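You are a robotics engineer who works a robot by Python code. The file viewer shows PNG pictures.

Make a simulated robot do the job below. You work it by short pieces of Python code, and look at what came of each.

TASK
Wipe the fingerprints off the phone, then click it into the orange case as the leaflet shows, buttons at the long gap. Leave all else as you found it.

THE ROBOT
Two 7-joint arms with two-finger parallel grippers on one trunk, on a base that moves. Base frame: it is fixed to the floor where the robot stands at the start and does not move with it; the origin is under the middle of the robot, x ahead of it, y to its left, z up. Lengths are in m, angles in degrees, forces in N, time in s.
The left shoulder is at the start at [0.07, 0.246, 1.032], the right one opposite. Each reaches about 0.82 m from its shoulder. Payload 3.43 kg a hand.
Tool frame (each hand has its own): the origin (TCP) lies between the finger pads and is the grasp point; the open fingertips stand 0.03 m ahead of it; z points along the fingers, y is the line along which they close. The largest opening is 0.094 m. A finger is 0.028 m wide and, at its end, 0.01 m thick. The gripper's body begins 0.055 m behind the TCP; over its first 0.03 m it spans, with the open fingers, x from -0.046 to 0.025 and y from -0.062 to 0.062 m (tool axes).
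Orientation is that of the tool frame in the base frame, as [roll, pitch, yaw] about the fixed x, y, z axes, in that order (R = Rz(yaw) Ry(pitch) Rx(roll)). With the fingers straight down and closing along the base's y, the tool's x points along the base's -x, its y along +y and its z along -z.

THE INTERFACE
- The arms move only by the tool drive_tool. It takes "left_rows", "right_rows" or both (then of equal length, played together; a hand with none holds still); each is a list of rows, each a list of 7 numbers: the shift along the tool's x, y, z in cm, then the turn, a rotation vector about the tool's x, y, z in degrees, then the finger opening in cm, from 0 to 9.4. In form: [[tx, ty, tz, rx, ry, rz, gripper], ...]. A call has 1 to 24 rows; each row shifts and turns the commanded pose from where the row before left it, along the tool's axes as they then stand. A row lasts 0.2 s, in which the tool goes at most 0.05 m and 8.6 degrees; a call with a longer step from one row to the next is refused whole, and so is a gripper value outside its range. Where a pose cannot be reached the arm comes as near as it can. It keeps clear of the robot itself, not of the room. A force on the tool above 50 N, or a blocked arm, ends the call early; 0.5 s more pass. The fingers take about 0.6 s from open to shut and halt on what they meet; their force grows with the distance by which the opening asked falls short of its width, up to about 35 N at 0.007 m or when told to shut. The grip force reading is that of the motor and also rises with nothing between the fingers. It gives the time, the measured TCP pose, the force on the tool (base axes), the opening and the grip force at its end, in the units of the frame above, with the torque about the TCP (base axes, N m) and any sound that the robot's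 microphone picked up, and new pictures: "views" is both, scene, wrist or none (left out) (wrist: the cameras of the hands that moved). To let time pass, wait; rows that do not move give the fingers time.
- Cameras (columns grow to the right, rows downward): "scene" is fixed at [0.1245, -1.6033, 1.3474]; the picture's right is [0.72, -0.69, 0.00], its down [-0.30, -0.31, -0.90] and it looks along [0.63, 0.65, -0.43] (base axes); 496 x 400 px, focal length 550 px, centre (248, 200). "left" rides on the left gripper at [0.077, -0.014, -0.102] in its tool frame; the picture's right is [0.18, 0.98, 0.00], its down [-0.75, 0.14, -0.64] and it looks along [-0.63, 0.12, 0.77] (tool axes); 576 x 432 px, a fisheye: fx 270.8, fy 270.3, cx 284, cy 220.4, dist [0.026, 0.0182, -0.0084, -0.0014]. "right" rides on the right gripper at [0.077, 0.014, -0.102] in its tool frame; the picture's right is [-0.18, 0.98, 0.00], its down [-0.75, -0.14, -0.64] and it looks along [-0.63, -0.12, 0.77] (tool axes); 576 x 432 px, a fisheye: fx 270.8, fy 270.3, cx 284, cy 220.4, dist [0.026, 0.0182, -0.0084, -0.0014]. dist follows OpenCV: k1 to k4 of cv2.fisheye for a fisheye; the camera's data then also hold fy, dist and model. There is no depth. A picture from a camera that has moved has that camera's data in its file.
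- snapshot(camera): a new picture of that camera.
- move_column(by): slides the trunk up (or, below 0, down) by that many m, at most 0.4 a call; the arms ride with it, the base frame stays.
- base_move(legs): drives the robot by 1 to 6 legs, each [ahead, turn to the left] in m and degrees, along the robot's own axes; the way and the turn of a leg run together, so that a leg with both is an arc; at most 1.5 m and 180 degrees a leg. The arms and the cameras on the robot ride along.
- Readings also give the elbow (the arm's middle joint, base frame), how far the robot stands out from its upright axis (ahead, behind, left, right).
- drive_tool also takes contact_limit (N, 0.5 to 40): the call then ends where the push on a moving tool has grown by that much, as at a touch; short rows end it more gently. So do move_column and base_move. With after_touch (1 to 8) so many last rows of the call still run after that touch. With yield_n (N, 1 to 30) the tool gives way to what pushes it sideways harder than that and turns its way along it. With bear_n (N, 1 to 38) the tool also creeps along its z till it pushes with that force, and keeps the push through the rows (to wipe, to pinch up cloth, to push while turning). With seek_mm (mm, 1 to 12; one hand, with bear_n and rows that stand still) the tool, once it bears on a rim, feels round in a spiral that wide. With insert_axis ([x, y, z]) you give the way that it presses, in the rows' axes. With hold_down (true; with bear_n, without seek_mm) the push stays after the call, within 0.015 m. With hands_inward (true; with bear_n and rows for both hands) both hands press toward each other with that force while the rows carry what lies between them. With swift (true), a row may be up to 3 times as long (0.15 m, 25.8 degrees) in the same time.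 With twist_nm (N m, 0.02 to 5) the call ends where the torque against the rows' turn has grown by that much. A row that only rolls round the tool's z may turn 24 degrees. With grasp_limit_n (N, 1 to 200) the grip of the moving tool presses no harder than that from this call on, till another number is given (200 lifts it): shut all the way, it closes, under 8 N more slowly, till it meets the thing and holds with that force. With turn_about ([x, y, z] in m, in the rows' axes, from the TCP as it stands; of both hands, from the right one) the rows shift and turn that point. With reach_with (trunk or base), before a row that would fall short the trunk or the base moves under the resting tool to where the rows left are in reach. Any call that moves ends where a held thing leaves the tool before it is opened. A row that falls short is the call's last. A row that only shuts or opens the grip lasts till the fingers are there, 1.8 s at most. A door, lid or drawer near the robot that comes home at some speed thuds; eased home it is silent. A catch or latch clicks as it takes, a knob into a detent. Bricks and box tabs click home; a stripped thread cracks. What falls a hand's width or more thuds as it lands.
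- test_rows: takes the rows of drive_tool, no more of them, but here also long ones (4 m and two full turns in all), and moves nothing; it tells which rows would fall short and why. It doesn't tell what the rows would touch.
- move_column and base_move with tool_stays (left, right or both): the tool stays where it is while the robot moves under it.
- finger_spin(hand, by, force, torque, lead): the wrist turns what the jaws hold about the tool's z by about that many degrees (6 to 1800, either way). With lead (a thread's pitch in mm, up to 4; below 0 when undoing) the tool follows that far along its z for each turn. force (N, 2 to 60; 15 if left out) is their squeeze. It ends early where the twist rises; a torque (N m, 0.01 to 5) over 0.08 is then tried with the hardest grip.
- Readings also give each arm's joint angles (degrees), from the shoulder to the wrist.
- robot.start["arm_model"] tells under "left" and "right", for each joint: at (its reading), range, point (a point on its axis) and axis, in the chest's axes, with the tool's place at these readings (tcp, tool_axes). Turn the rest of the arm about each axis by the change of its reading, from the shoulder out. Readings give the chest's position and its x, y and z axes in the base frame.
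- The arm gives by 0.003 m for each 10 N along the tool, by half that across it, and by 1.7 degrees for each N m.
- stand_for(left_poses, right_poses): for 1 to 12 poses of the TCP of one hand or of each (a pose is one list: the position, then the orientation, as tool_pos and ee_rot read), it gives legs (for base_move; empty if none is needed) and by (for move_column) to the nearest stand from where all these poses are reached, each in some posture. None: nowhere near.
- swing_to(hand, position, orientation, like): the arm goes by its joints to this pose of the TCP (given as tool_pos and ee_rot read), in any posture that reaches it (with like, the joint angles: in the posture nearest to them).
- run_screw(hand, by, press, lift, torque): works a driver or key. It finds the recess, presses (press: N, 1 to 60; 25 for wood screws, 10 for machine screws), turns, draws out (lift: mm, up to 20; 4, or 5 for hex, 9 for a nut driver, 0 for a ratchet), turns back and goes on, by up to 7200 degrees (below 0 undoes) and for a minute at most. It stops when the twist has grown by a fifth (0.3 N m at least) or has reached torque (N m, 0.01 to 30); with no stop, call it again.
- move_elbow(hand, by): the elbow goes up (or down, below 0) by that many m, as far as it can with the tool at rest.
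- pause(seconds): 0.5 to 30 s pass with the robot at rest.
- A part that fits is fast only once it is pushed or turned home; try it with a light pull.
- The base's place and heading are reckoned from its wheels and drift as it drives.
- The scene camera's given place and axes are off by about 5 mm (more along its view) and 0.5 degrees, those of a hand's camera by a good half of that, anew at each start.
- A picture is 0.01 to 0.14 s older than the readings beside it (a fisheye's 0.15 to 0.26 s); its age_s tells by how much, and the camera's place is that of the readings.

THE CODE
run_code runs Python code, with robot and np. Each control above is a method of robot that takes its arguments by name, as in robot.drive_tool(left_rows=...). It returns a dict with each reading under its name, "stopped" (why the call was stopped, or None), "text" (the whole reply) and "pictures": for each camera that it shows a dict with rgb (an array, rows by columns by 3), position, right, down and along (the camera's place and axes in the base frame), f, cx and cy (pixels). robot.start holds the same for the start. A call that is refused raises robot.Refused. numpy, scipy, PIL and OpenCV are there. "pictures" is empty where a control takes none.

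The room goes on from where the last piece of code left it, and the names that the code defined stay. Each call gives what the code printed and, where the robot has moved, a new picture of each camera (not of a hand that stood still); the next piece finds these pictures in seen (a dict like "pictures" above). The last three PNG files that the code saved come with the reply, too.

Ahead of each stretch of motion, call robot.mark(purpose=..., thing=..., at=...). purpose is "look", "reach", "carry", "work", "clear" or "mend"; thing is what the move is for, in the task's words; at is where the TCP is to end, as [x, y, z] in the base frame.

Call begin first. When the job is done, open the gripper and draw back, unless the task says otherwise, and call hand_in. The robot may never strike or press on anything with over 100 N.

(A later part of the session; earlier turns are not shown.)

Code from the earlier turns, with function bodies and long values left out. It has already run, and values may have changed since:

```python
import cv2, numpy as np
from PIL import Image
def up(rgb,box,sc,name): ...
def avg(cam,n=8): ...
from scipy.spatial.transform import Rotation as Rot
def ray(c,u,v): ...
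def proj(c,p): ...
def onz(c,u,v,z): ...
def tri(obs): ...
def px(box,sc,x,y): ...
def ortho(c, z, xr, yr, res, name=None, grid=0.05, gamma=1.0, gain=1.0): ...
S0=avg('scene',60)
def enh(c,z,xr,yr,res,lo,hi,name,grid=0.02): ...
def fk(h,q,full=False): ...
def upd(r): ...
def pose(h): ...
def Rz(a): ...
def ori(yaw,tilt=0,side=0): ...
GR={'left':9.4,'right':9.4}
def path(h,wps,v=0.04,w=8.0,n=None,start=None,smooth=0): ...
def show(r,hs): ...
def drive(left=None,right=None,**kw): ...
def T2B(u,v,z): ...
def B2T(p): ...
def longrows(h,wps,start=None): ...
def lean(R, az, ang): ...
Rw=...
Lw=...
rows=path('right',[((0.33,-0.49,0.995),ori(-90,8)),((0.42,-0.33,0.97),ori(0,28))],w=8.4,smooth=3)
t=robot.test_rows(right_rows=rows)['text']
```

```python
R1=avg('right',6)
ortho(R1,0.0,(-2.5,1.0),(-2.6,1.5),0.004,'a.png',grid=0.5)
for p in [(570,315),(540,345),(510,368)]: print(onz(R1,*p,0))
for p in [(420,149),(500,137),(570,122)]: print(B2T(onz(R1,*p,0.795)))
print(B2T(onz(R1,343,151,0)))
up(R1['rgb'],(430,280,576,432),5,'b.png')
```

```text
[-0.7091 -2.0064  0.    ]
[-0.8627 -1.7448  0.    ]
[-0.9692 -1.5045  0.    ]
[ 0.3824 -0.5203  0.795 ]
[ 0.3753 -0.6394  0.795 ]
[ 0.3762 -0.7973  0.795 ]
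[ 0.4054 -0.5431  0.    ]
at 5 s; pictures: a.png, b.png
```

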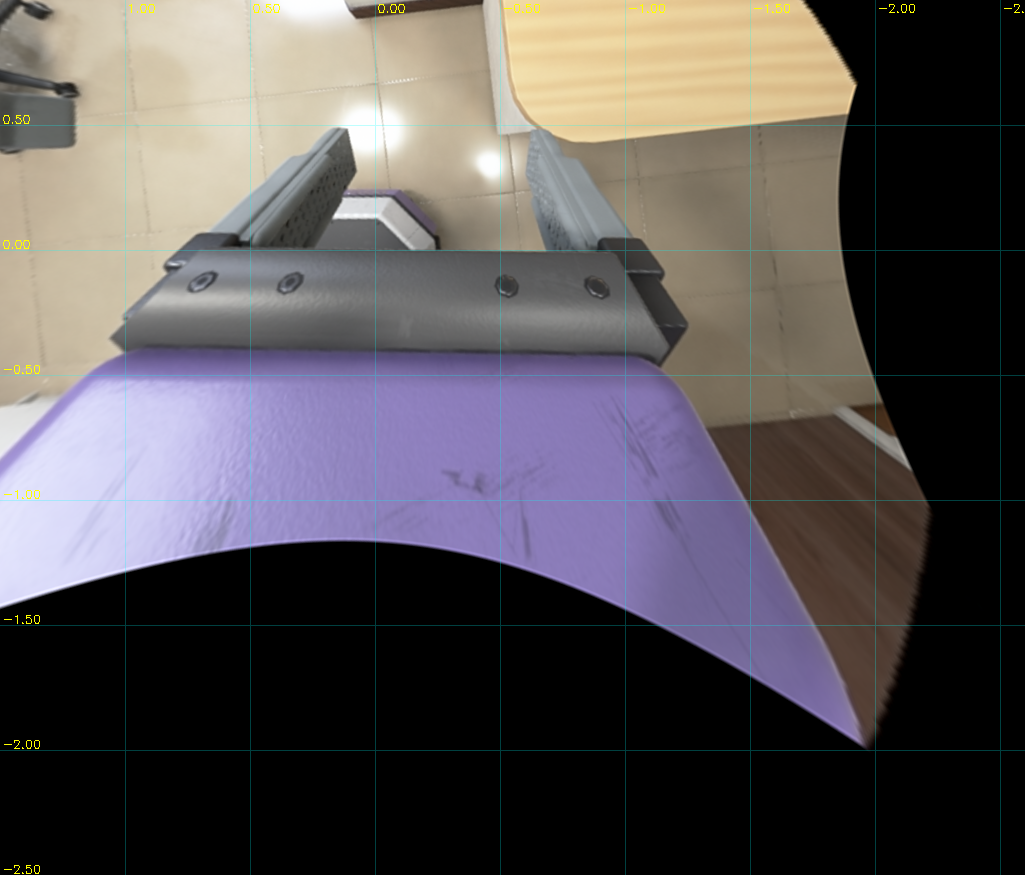

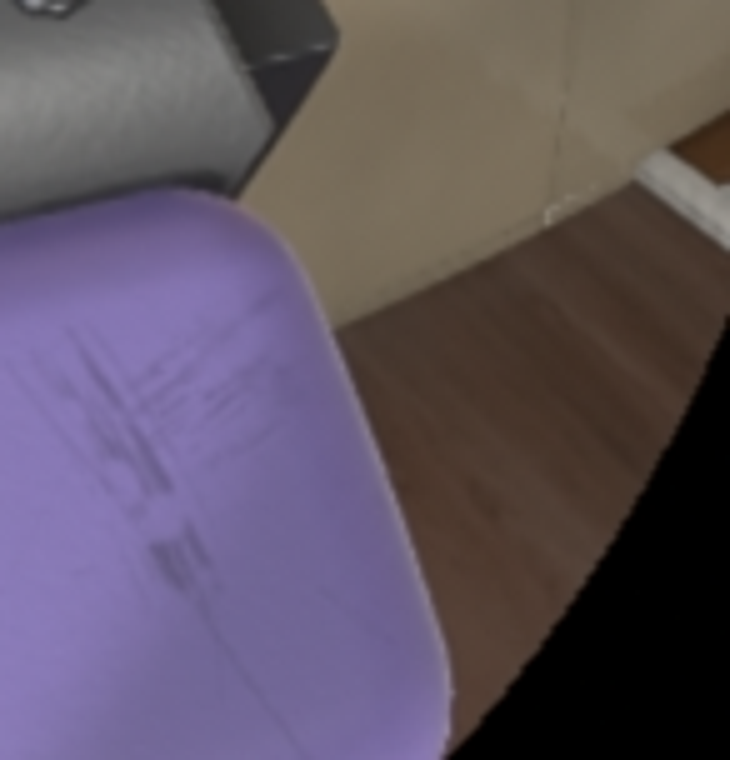

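```python
robot.mark(purpose='reach',thing='phone and cloth',at=[float(x) for x in T2B(0.52,-1.18,0.97)])
r=upd(robot.base_move(legs=[[0,100.3],[-0.892,0],[0.063,-94.0]])); print(r['text'])
print(B2T(r['robot x, y, heading']))
```

```text
time_s: 18.3
left_tool_pos: [0.6092, -0.8796, 0.963]
left_ee_rot: [180.0, 0.1, -174.9]
left_force: [-0.8, -0.1, 0.3]
left_ft_torque: [-0.02, 0.02, -0.01]
left_width: 0.0938
left_grip_force: 0.0
left_joint angles: [126.1, 5.2, 69.5, 84.7, 99.1, 95.4, -139.4]
left_elbow: [0.4474, -0.5903, 1.1959]
right_tool_pos: [0.6005, -1.1513, 0.9695]
right_ee_rot: [180.0, -27.9, 4.8]
right_force: [-0.4, 0.4, 0.4]
right_ft_torque: [-0.02, 0.0, 0.0]
right_width: 0.0939
right_grip_force: 0.0
right_joint angles: [108.4, 92.1, 93.6, 135.9, -61.8, -103.6, -103.5]
right_elbow: [0.2898, -1.3883, 1.0393]
trunk travel left (down, up): [-0.612, 0.228]
robot x, y, heading: [0.1577, -0.8584, 5.0]
stands out: [0.51, 0.272, 0.313, 0.604]
chest position: [0.1554, -0.8607, 1.0316]
chest axes: [[0.9963, 0.086, -0.0002], [-0.086, 0.9963, 0.0004], [0.0002, -0.0004, 1.0]]
[ 0.061  -0.8706  5.    ]
at 18 s; pictures: scene, right, left
```

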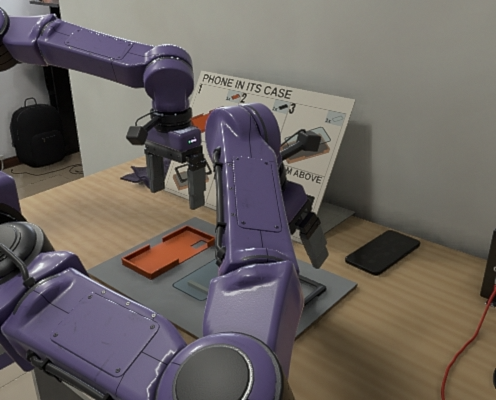

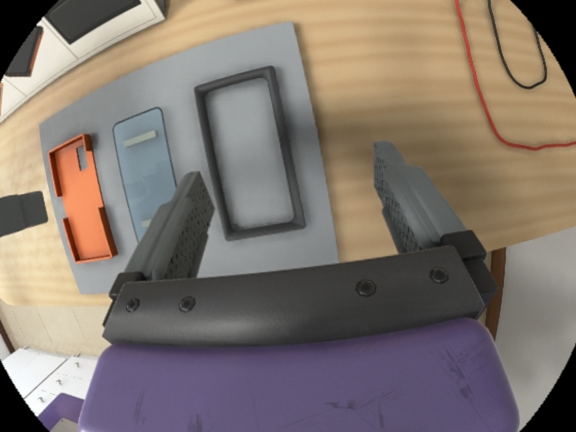

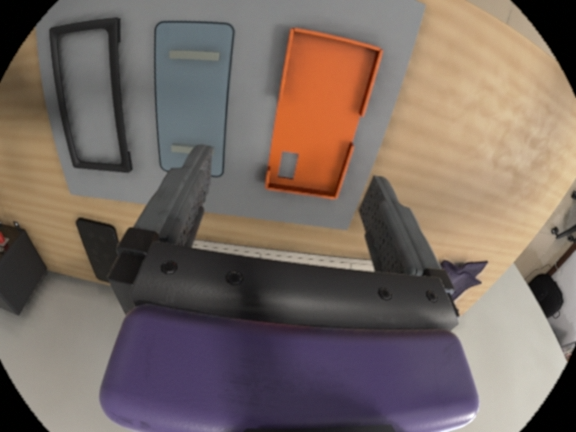

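```python
L2=avg('left',10); R2=avg('right',10); S2=avg('scene',10)
ortho(L2,0.80,(0.42,1.08),(-1.25,-0.35),0.0008,'a.png')
ortho(R2,0.80,(0.42,1.08),(-1.45,-0.55),0.0008,'b.png')
up(S2['rgb'],(100,30,360,290),4,'c.png')
```

```text
at 18 s; pictures: a.png, b.png, c.png
```

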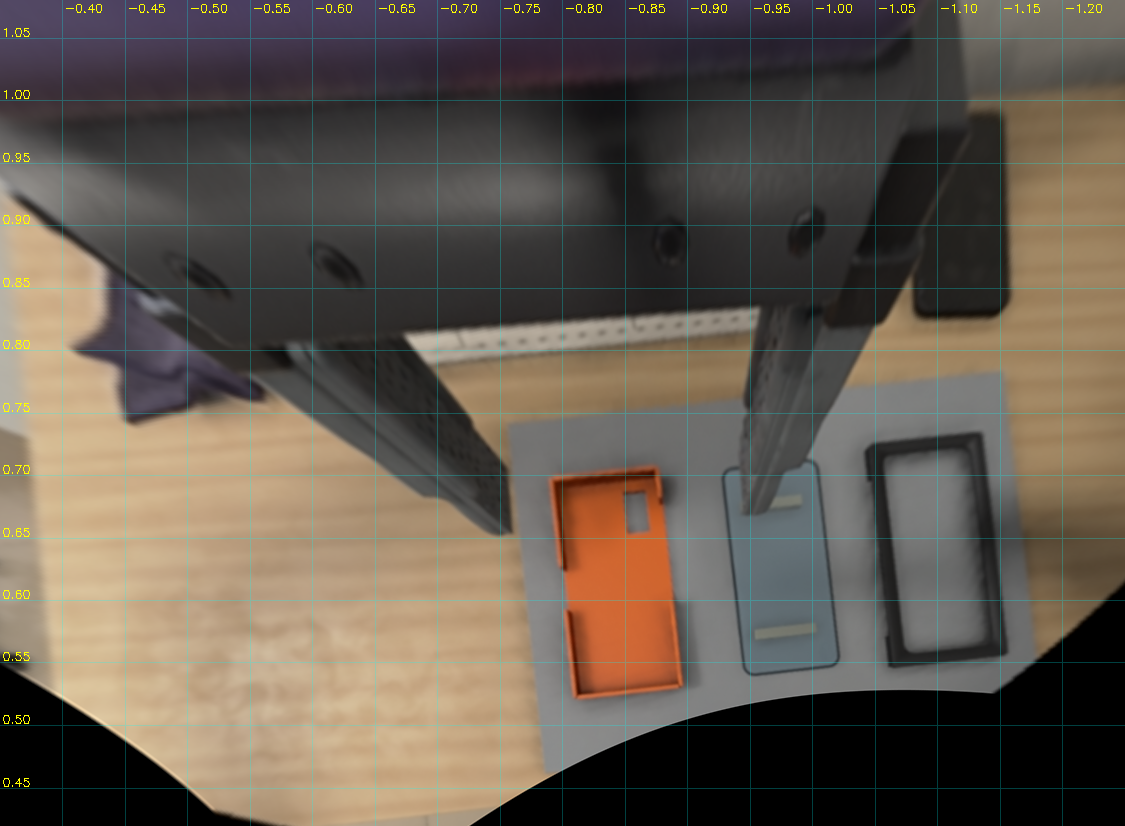

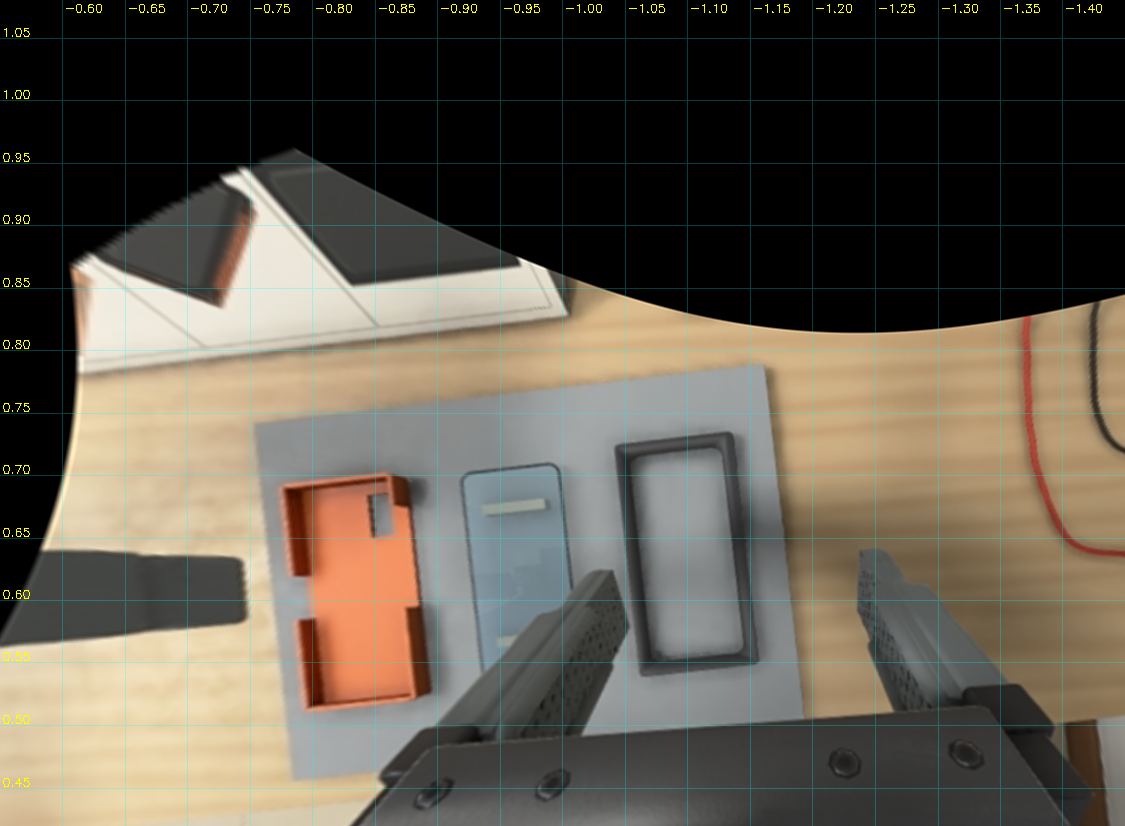

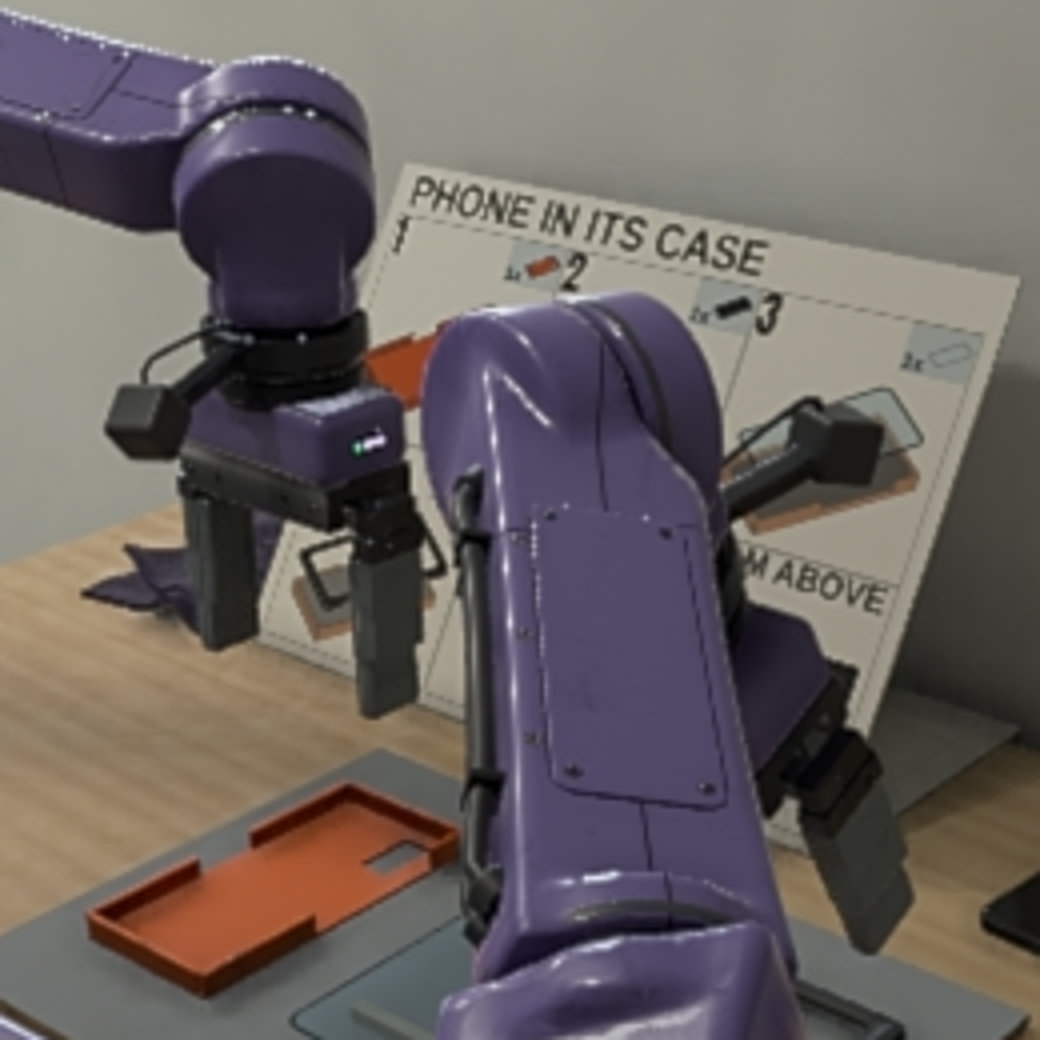

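```python
def gam(rgb,g=0.6,gain=1.0): return np.clip(gain*np.asarray(rgb,float)/255,0,1)**g*255
up(gam(L2['rgb'],0.6,1.4),(35,5,245,190),5.5,'a.png')
up(gam(R2['rgb'],0.7,1.2),(170,50,330,255),5.5,'b.png')
up(gam(S0['rgb'],0.7,2.0),(210,260,335,350),9,'c.png')
```

```text
at 18 s; pictures: a.png, b.png, c.png
```

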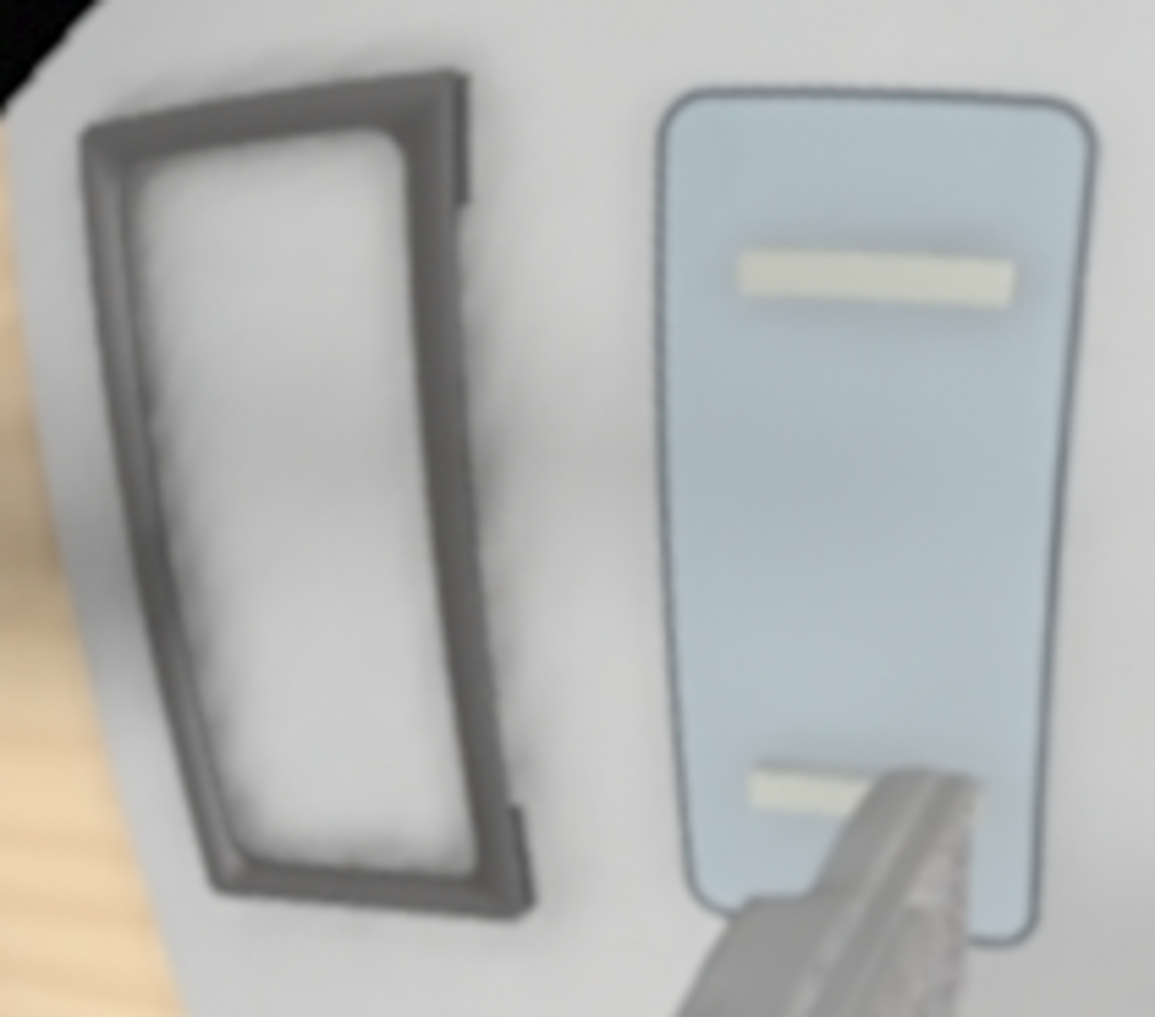

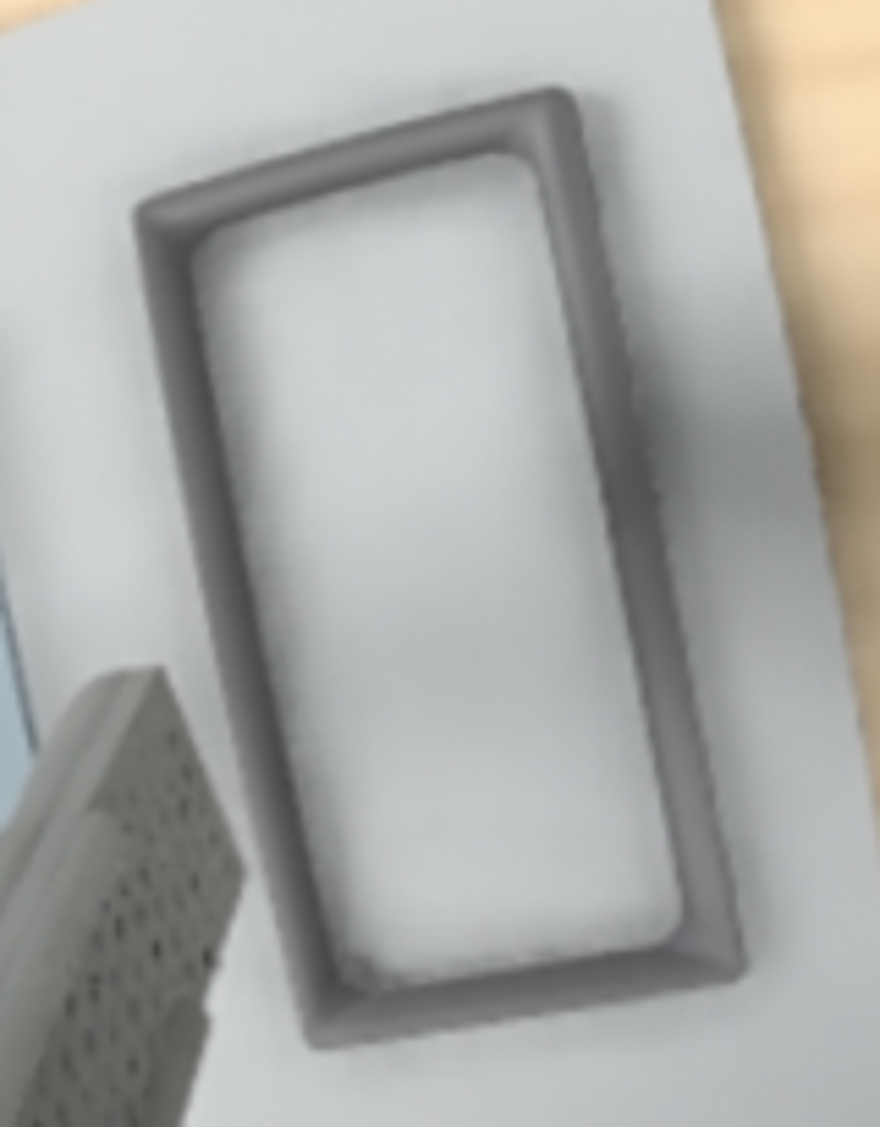

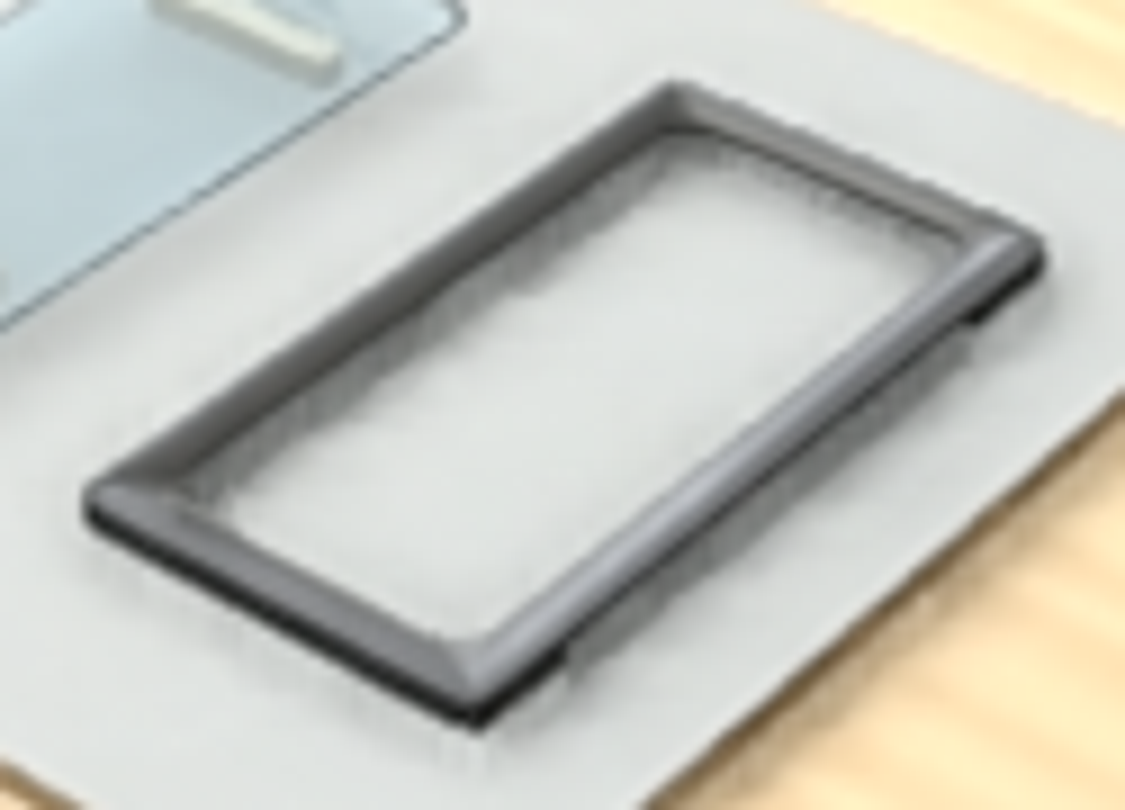

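```python
lr=path('left',[((0.66,-0.66,0.96),ori(-85,5)),((0.785,-0.49,0.92),ori(6,26))],n=23,smooth=3)
rr=path('right',[((0.73,-1.135,0.945),ori(3,37)),((0.825,-1.124,0.875),ori(2,45))],n=23,smooth=3)
t=robot.test_rows(left_rows=lr,right_rows=rr)['text']; print(t)
if t.startswith('every'):
    robot.mark(purpose='reach',thing='phone and cloth',at=[0.825,-1.124,0.875])
    r=drive(left=lr,right=rr)
    L3=avg('left',8); R3=avg('right',16); S3=avg('scene',6)
    ortho(L3,0.80,(0.66,1.02),(-0.7,-0.3),0.0004,'a.png',gamma=0.7,grid=0.02)
    ortho(R3,0.805,(0.76,1.04),(-1.24,-1.0),0.00025,'b.png',gamma=0.6,grid=0.02)
```

```text
every row is in reach
time_s: 23.6
left_tool_pos: [0.7865, -0.4909, 0.9194]
left_ee_rot: [179.9, -26.0, 5.9]
left_force: [-1.1, 0.2, -0.1]
left_ft_torque: [0.03, 0.0, -0.03]
left_width: 0.0938
left_grip_force: 0.0
left_joint angles: [123.6, 43.9, 48.7, 80.6, 85.1, 65.7, 13.7]
left_elbow: [0.3833, -0.4064, 1.1428]
right_tool_pos: [0.8248, -1.1242, 0.8753]
right_ee_rot: [-179.9, -45.2, 2.0]
right_force: [0.2, -0.5, 0.5]
right_ft_torque: [0.0, -0.04, 0.01]
right_width: 0.0939
right_grip_force: 0.0
right_joint angles: [91.9, 63.2, 84.0, 100.5, -107.6, -62.5, -110.1]
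right_elbow: [0.4266, -1.3301, 1.0335]
left joints allow a turn about the tool's z of: [180.0, -160.0]
right joints allow a turn about the tool's z of: [280.0, -60.0]
trunk travel left (down, up): [-0.612, 0.228]
robot x, y, heading: [0.1577, -0.8584, 5.0]
stands out: [0.705, 0.272, 0.509, 0.56]
chest position: [0.1549, -0.8611, 1.0344]
chest axes: [[0.9963, 0.086, 0.0], [-0.086, 0.9963, 0.0001], [0.0, -0.0001, 1.0]]
at 24 s; pictures: scene, right, left, a.png, b.png
```

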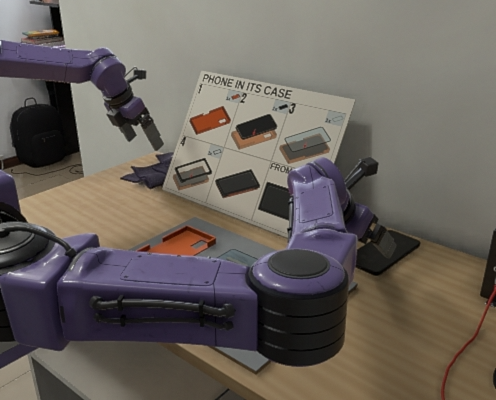

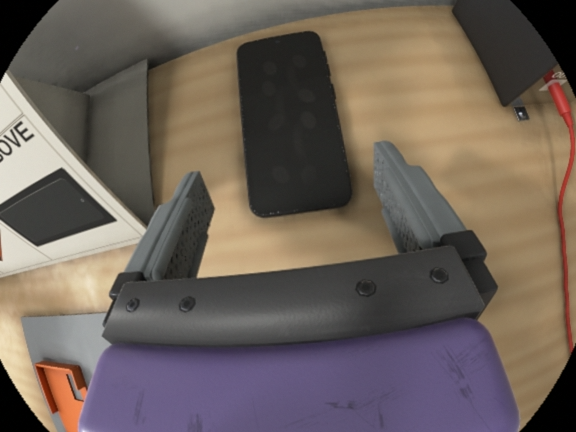

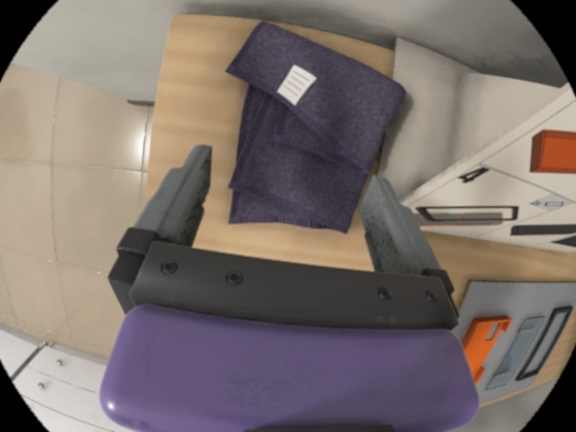

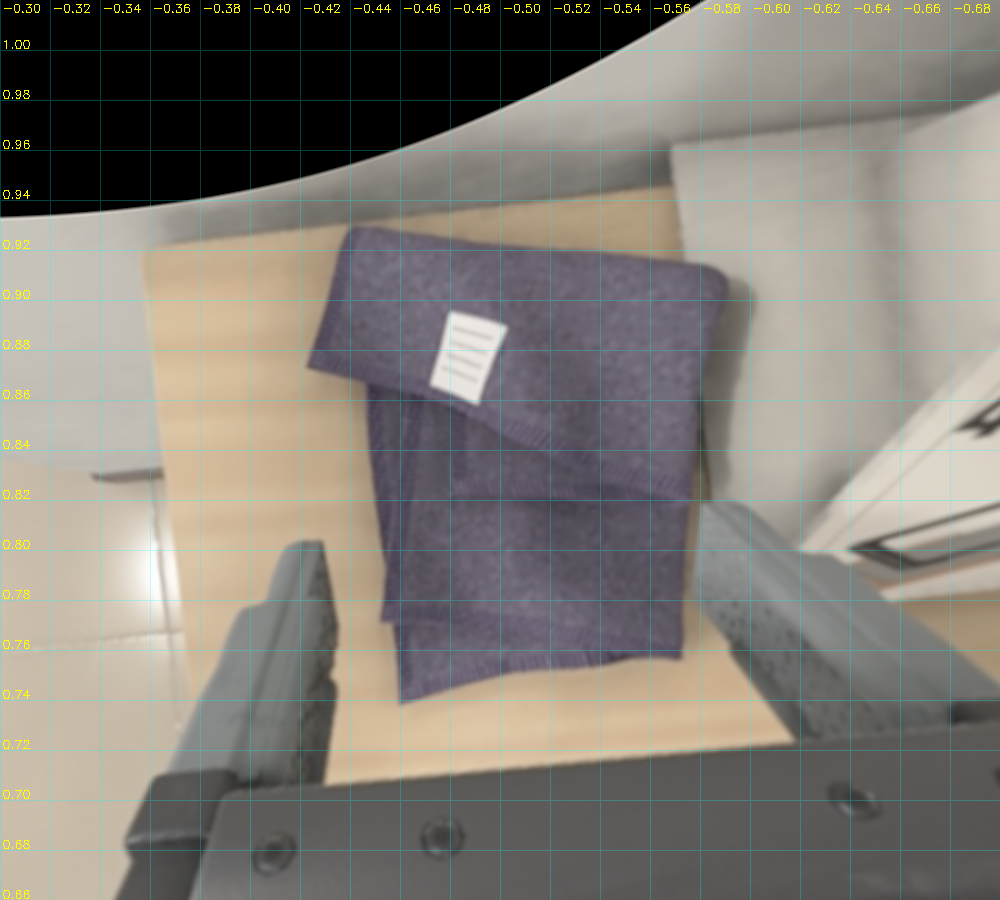

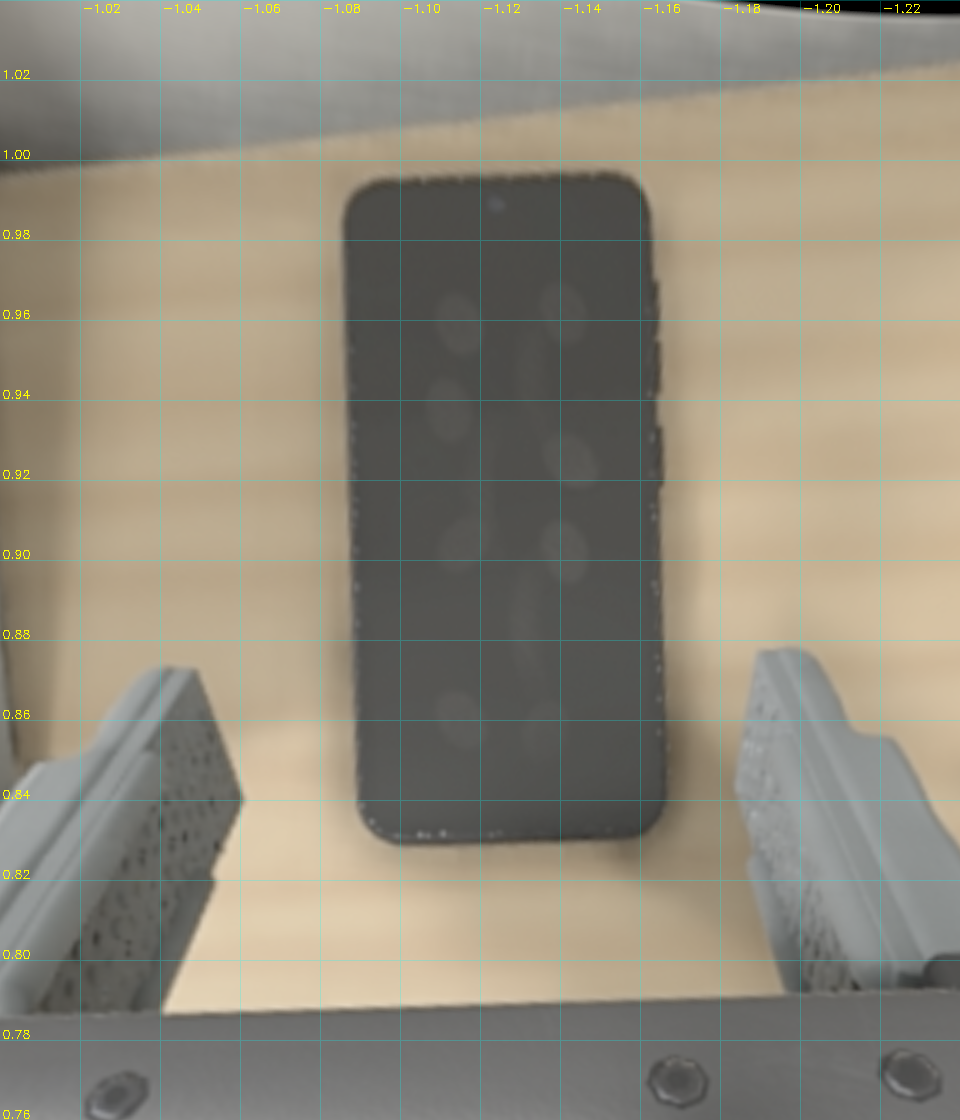

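```python
def toolcam(c,h):
    p,R=pose(h); d=dict(c)
    d['position']=R.T@(np.array(c['position'])-p)
    for k in('right','down','along'): d[k]=R.T@np.array(c[k])
    return d
TC={'left':toolcam(L3,'left'),'right':toolcam(R3,'right')}
for h in TC: print(h,[TC[h][k] for k in('position','right','down','along')])
def crop(c,ctr,hw,sc,pts=(),g=0.7,gain=1.0):
    x0=int(ctr[0]-hw);y0=int(ctr[1]-hw)
    im=Image.fromarray(gam(c['rgb'],g,gain).astype(np.uint8)).crop((x0,y0,x0+2*hw,y0+2*hw)).resize((2*hw*sc,2*hw*sc),Image.BICUBIC); im=np.array(im)
    for q in pts: cv2.circle(im,(int(round((q[0]-x0+0.5)*sc)),int(round((q[1]-y0+0.5)*sc))),3,(255,0,0),-1)
    return im
for h,c,cs,nm in(('right',R3,[(195,200),(390,170)],'a.png'),('left',L3,[(195,175),(380,205)],'b.png')):
    pts=proj(TC[h],np.array([[x,y,0.03] for x in(0.012,-0.012) for y in(-0.047,0.047)])); print(h,pts)
    Image.fromarray(np.hstack([crop(c,k,36,8,pts) for k in cs])).save(nm)
```

```text
left [array([ 0.0763, -0.0148, -0.1012]), array([ 0.1838,  0.983 , -0.001 ]), array([-0.753 ,  0.1401, -0.643 ]), array([-0.6319,  0.1189,  0.7659])]
right [array([ 0.0764,  0.0141, -0.1029]), array([-0.1842,  0.9829, -0.001 ]), array([-0.7527, -0.1415, -0.643 ]), array([-0.6322, -0.1176,  0.7659])]
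right [[200.0985 171.1687]
 [365.6009 143.3948]
 [213.5187 203.8437]
 [366.4263 180.3325]]
left [[202.4649 144.9693]
 [369.4268 172.8021]
 [201.6771 182.1691]
 [355.7938 205.5991]]
at 24 s; pictures: a.png, b.png
```

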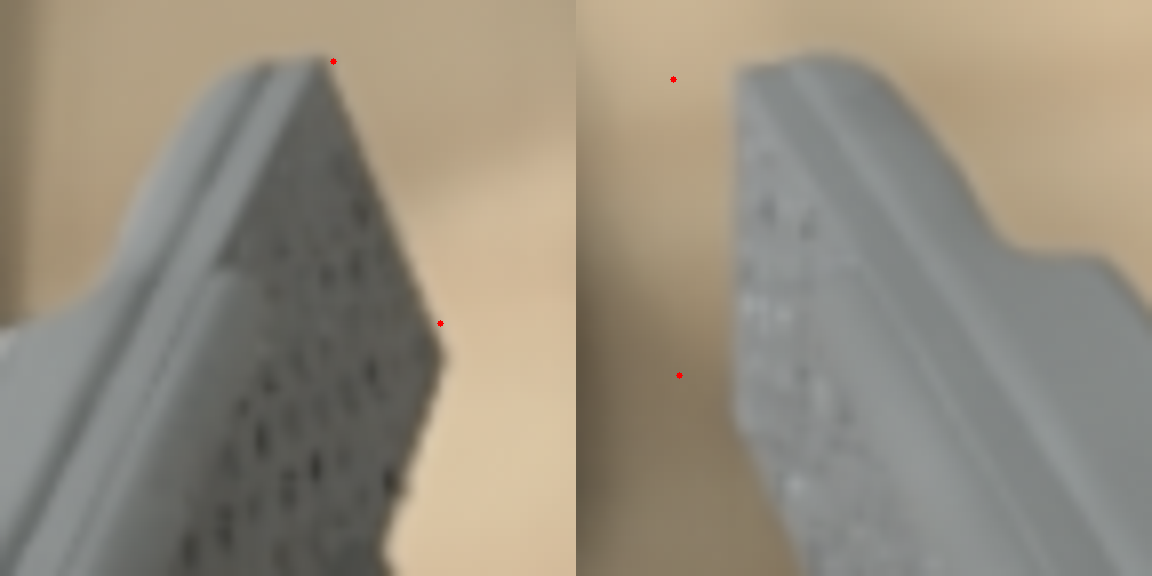

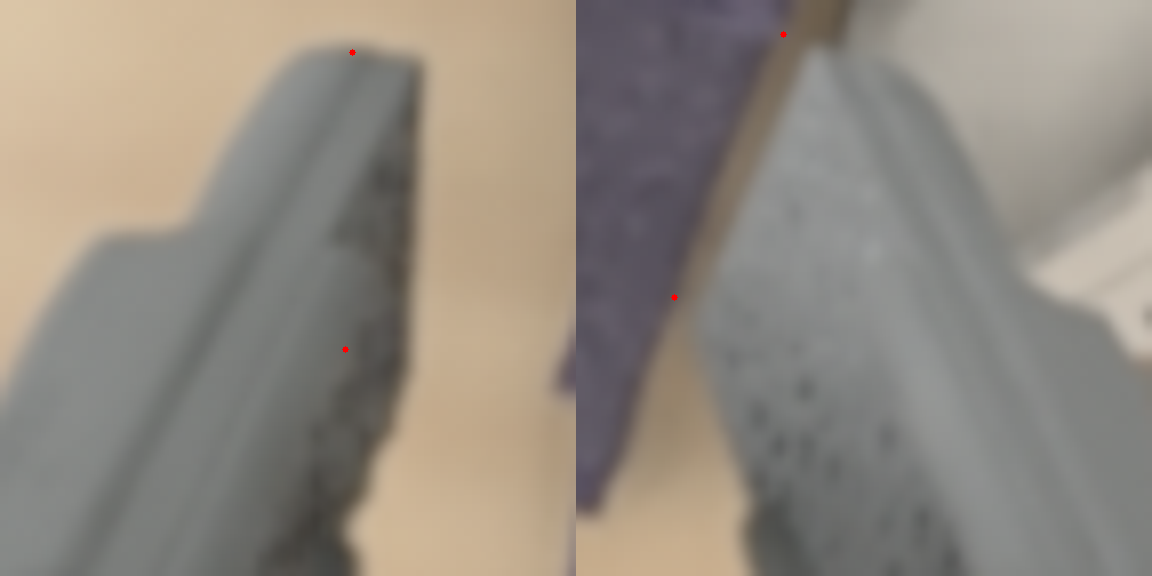

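```python
from scipy.optimize import least_squares
NOM={}
for h,sg in(('left',1),('right',-1)):
    r_=np.array([0.184*sg,0.983,0]); a_=np.array([-0.632,0.1183*sg,0.766]); a_/=np.linalg.norm(a_); r_-=a_*(r_@a_); r_/=np.linalg.norm(r_)
    NOM[h]=(np.array([0.0767,-0.0144*sg,-0.1023]),np.stack([r_,np.cross(a_,r_),a_],1))
def camR(c): 
    U,_,Vt=np.linalg.svd(np.stack([c['right'],c['down'],c['along']],1)); return U@Vt
def corr(c,x):
    R=camR(c); d=dict(c); d['position']=np.array(c['position'])+R@x[:3]; R=R@Rot.from_rotvec(x[3:6]).as_matrix()
    d['right'],d['down'],d['along']=R.T; return d
def nomcam(h):
    d={k:v for k,v in R3.items() if k!='rgb'}; d['position']=NOM[h][0]; d['right'],d['down'],d['along']=NOM[h][1].T; return d
def toolof(c,h):
    R=camR(c)@NOM[h][1].T; return np.array(c['position'])-R@NOM[h][0],R
FING={'right':[((1,-1),(199.4,170.5),0.0939),((-1,-1),(214.4,208.3),0.0939),((1,1),(373.5,142.0),0.0939),((-1,1),(373.3,185.8),0.0939)],
      'left':[((1,-1),(211.6,145.5),0.0938),((-1,-1),(210.0,185.4),0.0938),((1,1),(372.5,174.3),0.0938),((-1,1),(357.8,209.8),0.0938)]}
SIG=np.array([.003,.003,.006,.005,.005,.005])
def fres(h,x,w,zt=0.03):
    c=corr(nomcam(h),x); return np.concatenate([proj(c,np.array([s[0]*w,s[1]*o/2,zt]))-np.array(q) for s,q,o in FING[h]])
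f=lambda x:np.r_[fres('left',x[:6],x[12])/0.4,fres('right',x[6:12],x[12])/0.4,x[:6]/SIG,x[6:12]/SIG]
so=least_squares(f,np.r_[np.zeros(12),0.013]); print(so.x,so.fun[:16]*0.4)
CC={'left':so.x[:6],'right':so.x[6:12]}
ortho(corr(L2,CC['left']),0.803,(0.48,0.80),(-1.2,-0.74),0.0004,'a.png',grid=0.02)
ortho(corr(R2,CC['right']),0.803,(0.48,0.80),(-1.2,-0.74),0.0004,'b.png',grid=0.02)
ortho(corr(R3,CC['right']),0.803,(0.6,1.02),(-1.2,-0.74),0.0004,'c.png',grid=0.02)
```

```text
[-0.0033 -0.0009 -0.0045  0.0016 -0.0017 -0.0077 -0.0021 -0.0015  0.0065
  0.0009 -0.0002 -0.0048  0.0134] [ 0.09    0.0547 -0.1654  0.3257  0.2574 -0.0635 -0.2283 -0.3533 -0.2753
 -0.1331  0.2937  0.226  -0.1129  0.3024  0.0929 -0.419 ]
at 24 s; pictures: a.png, b.png, c.png
```

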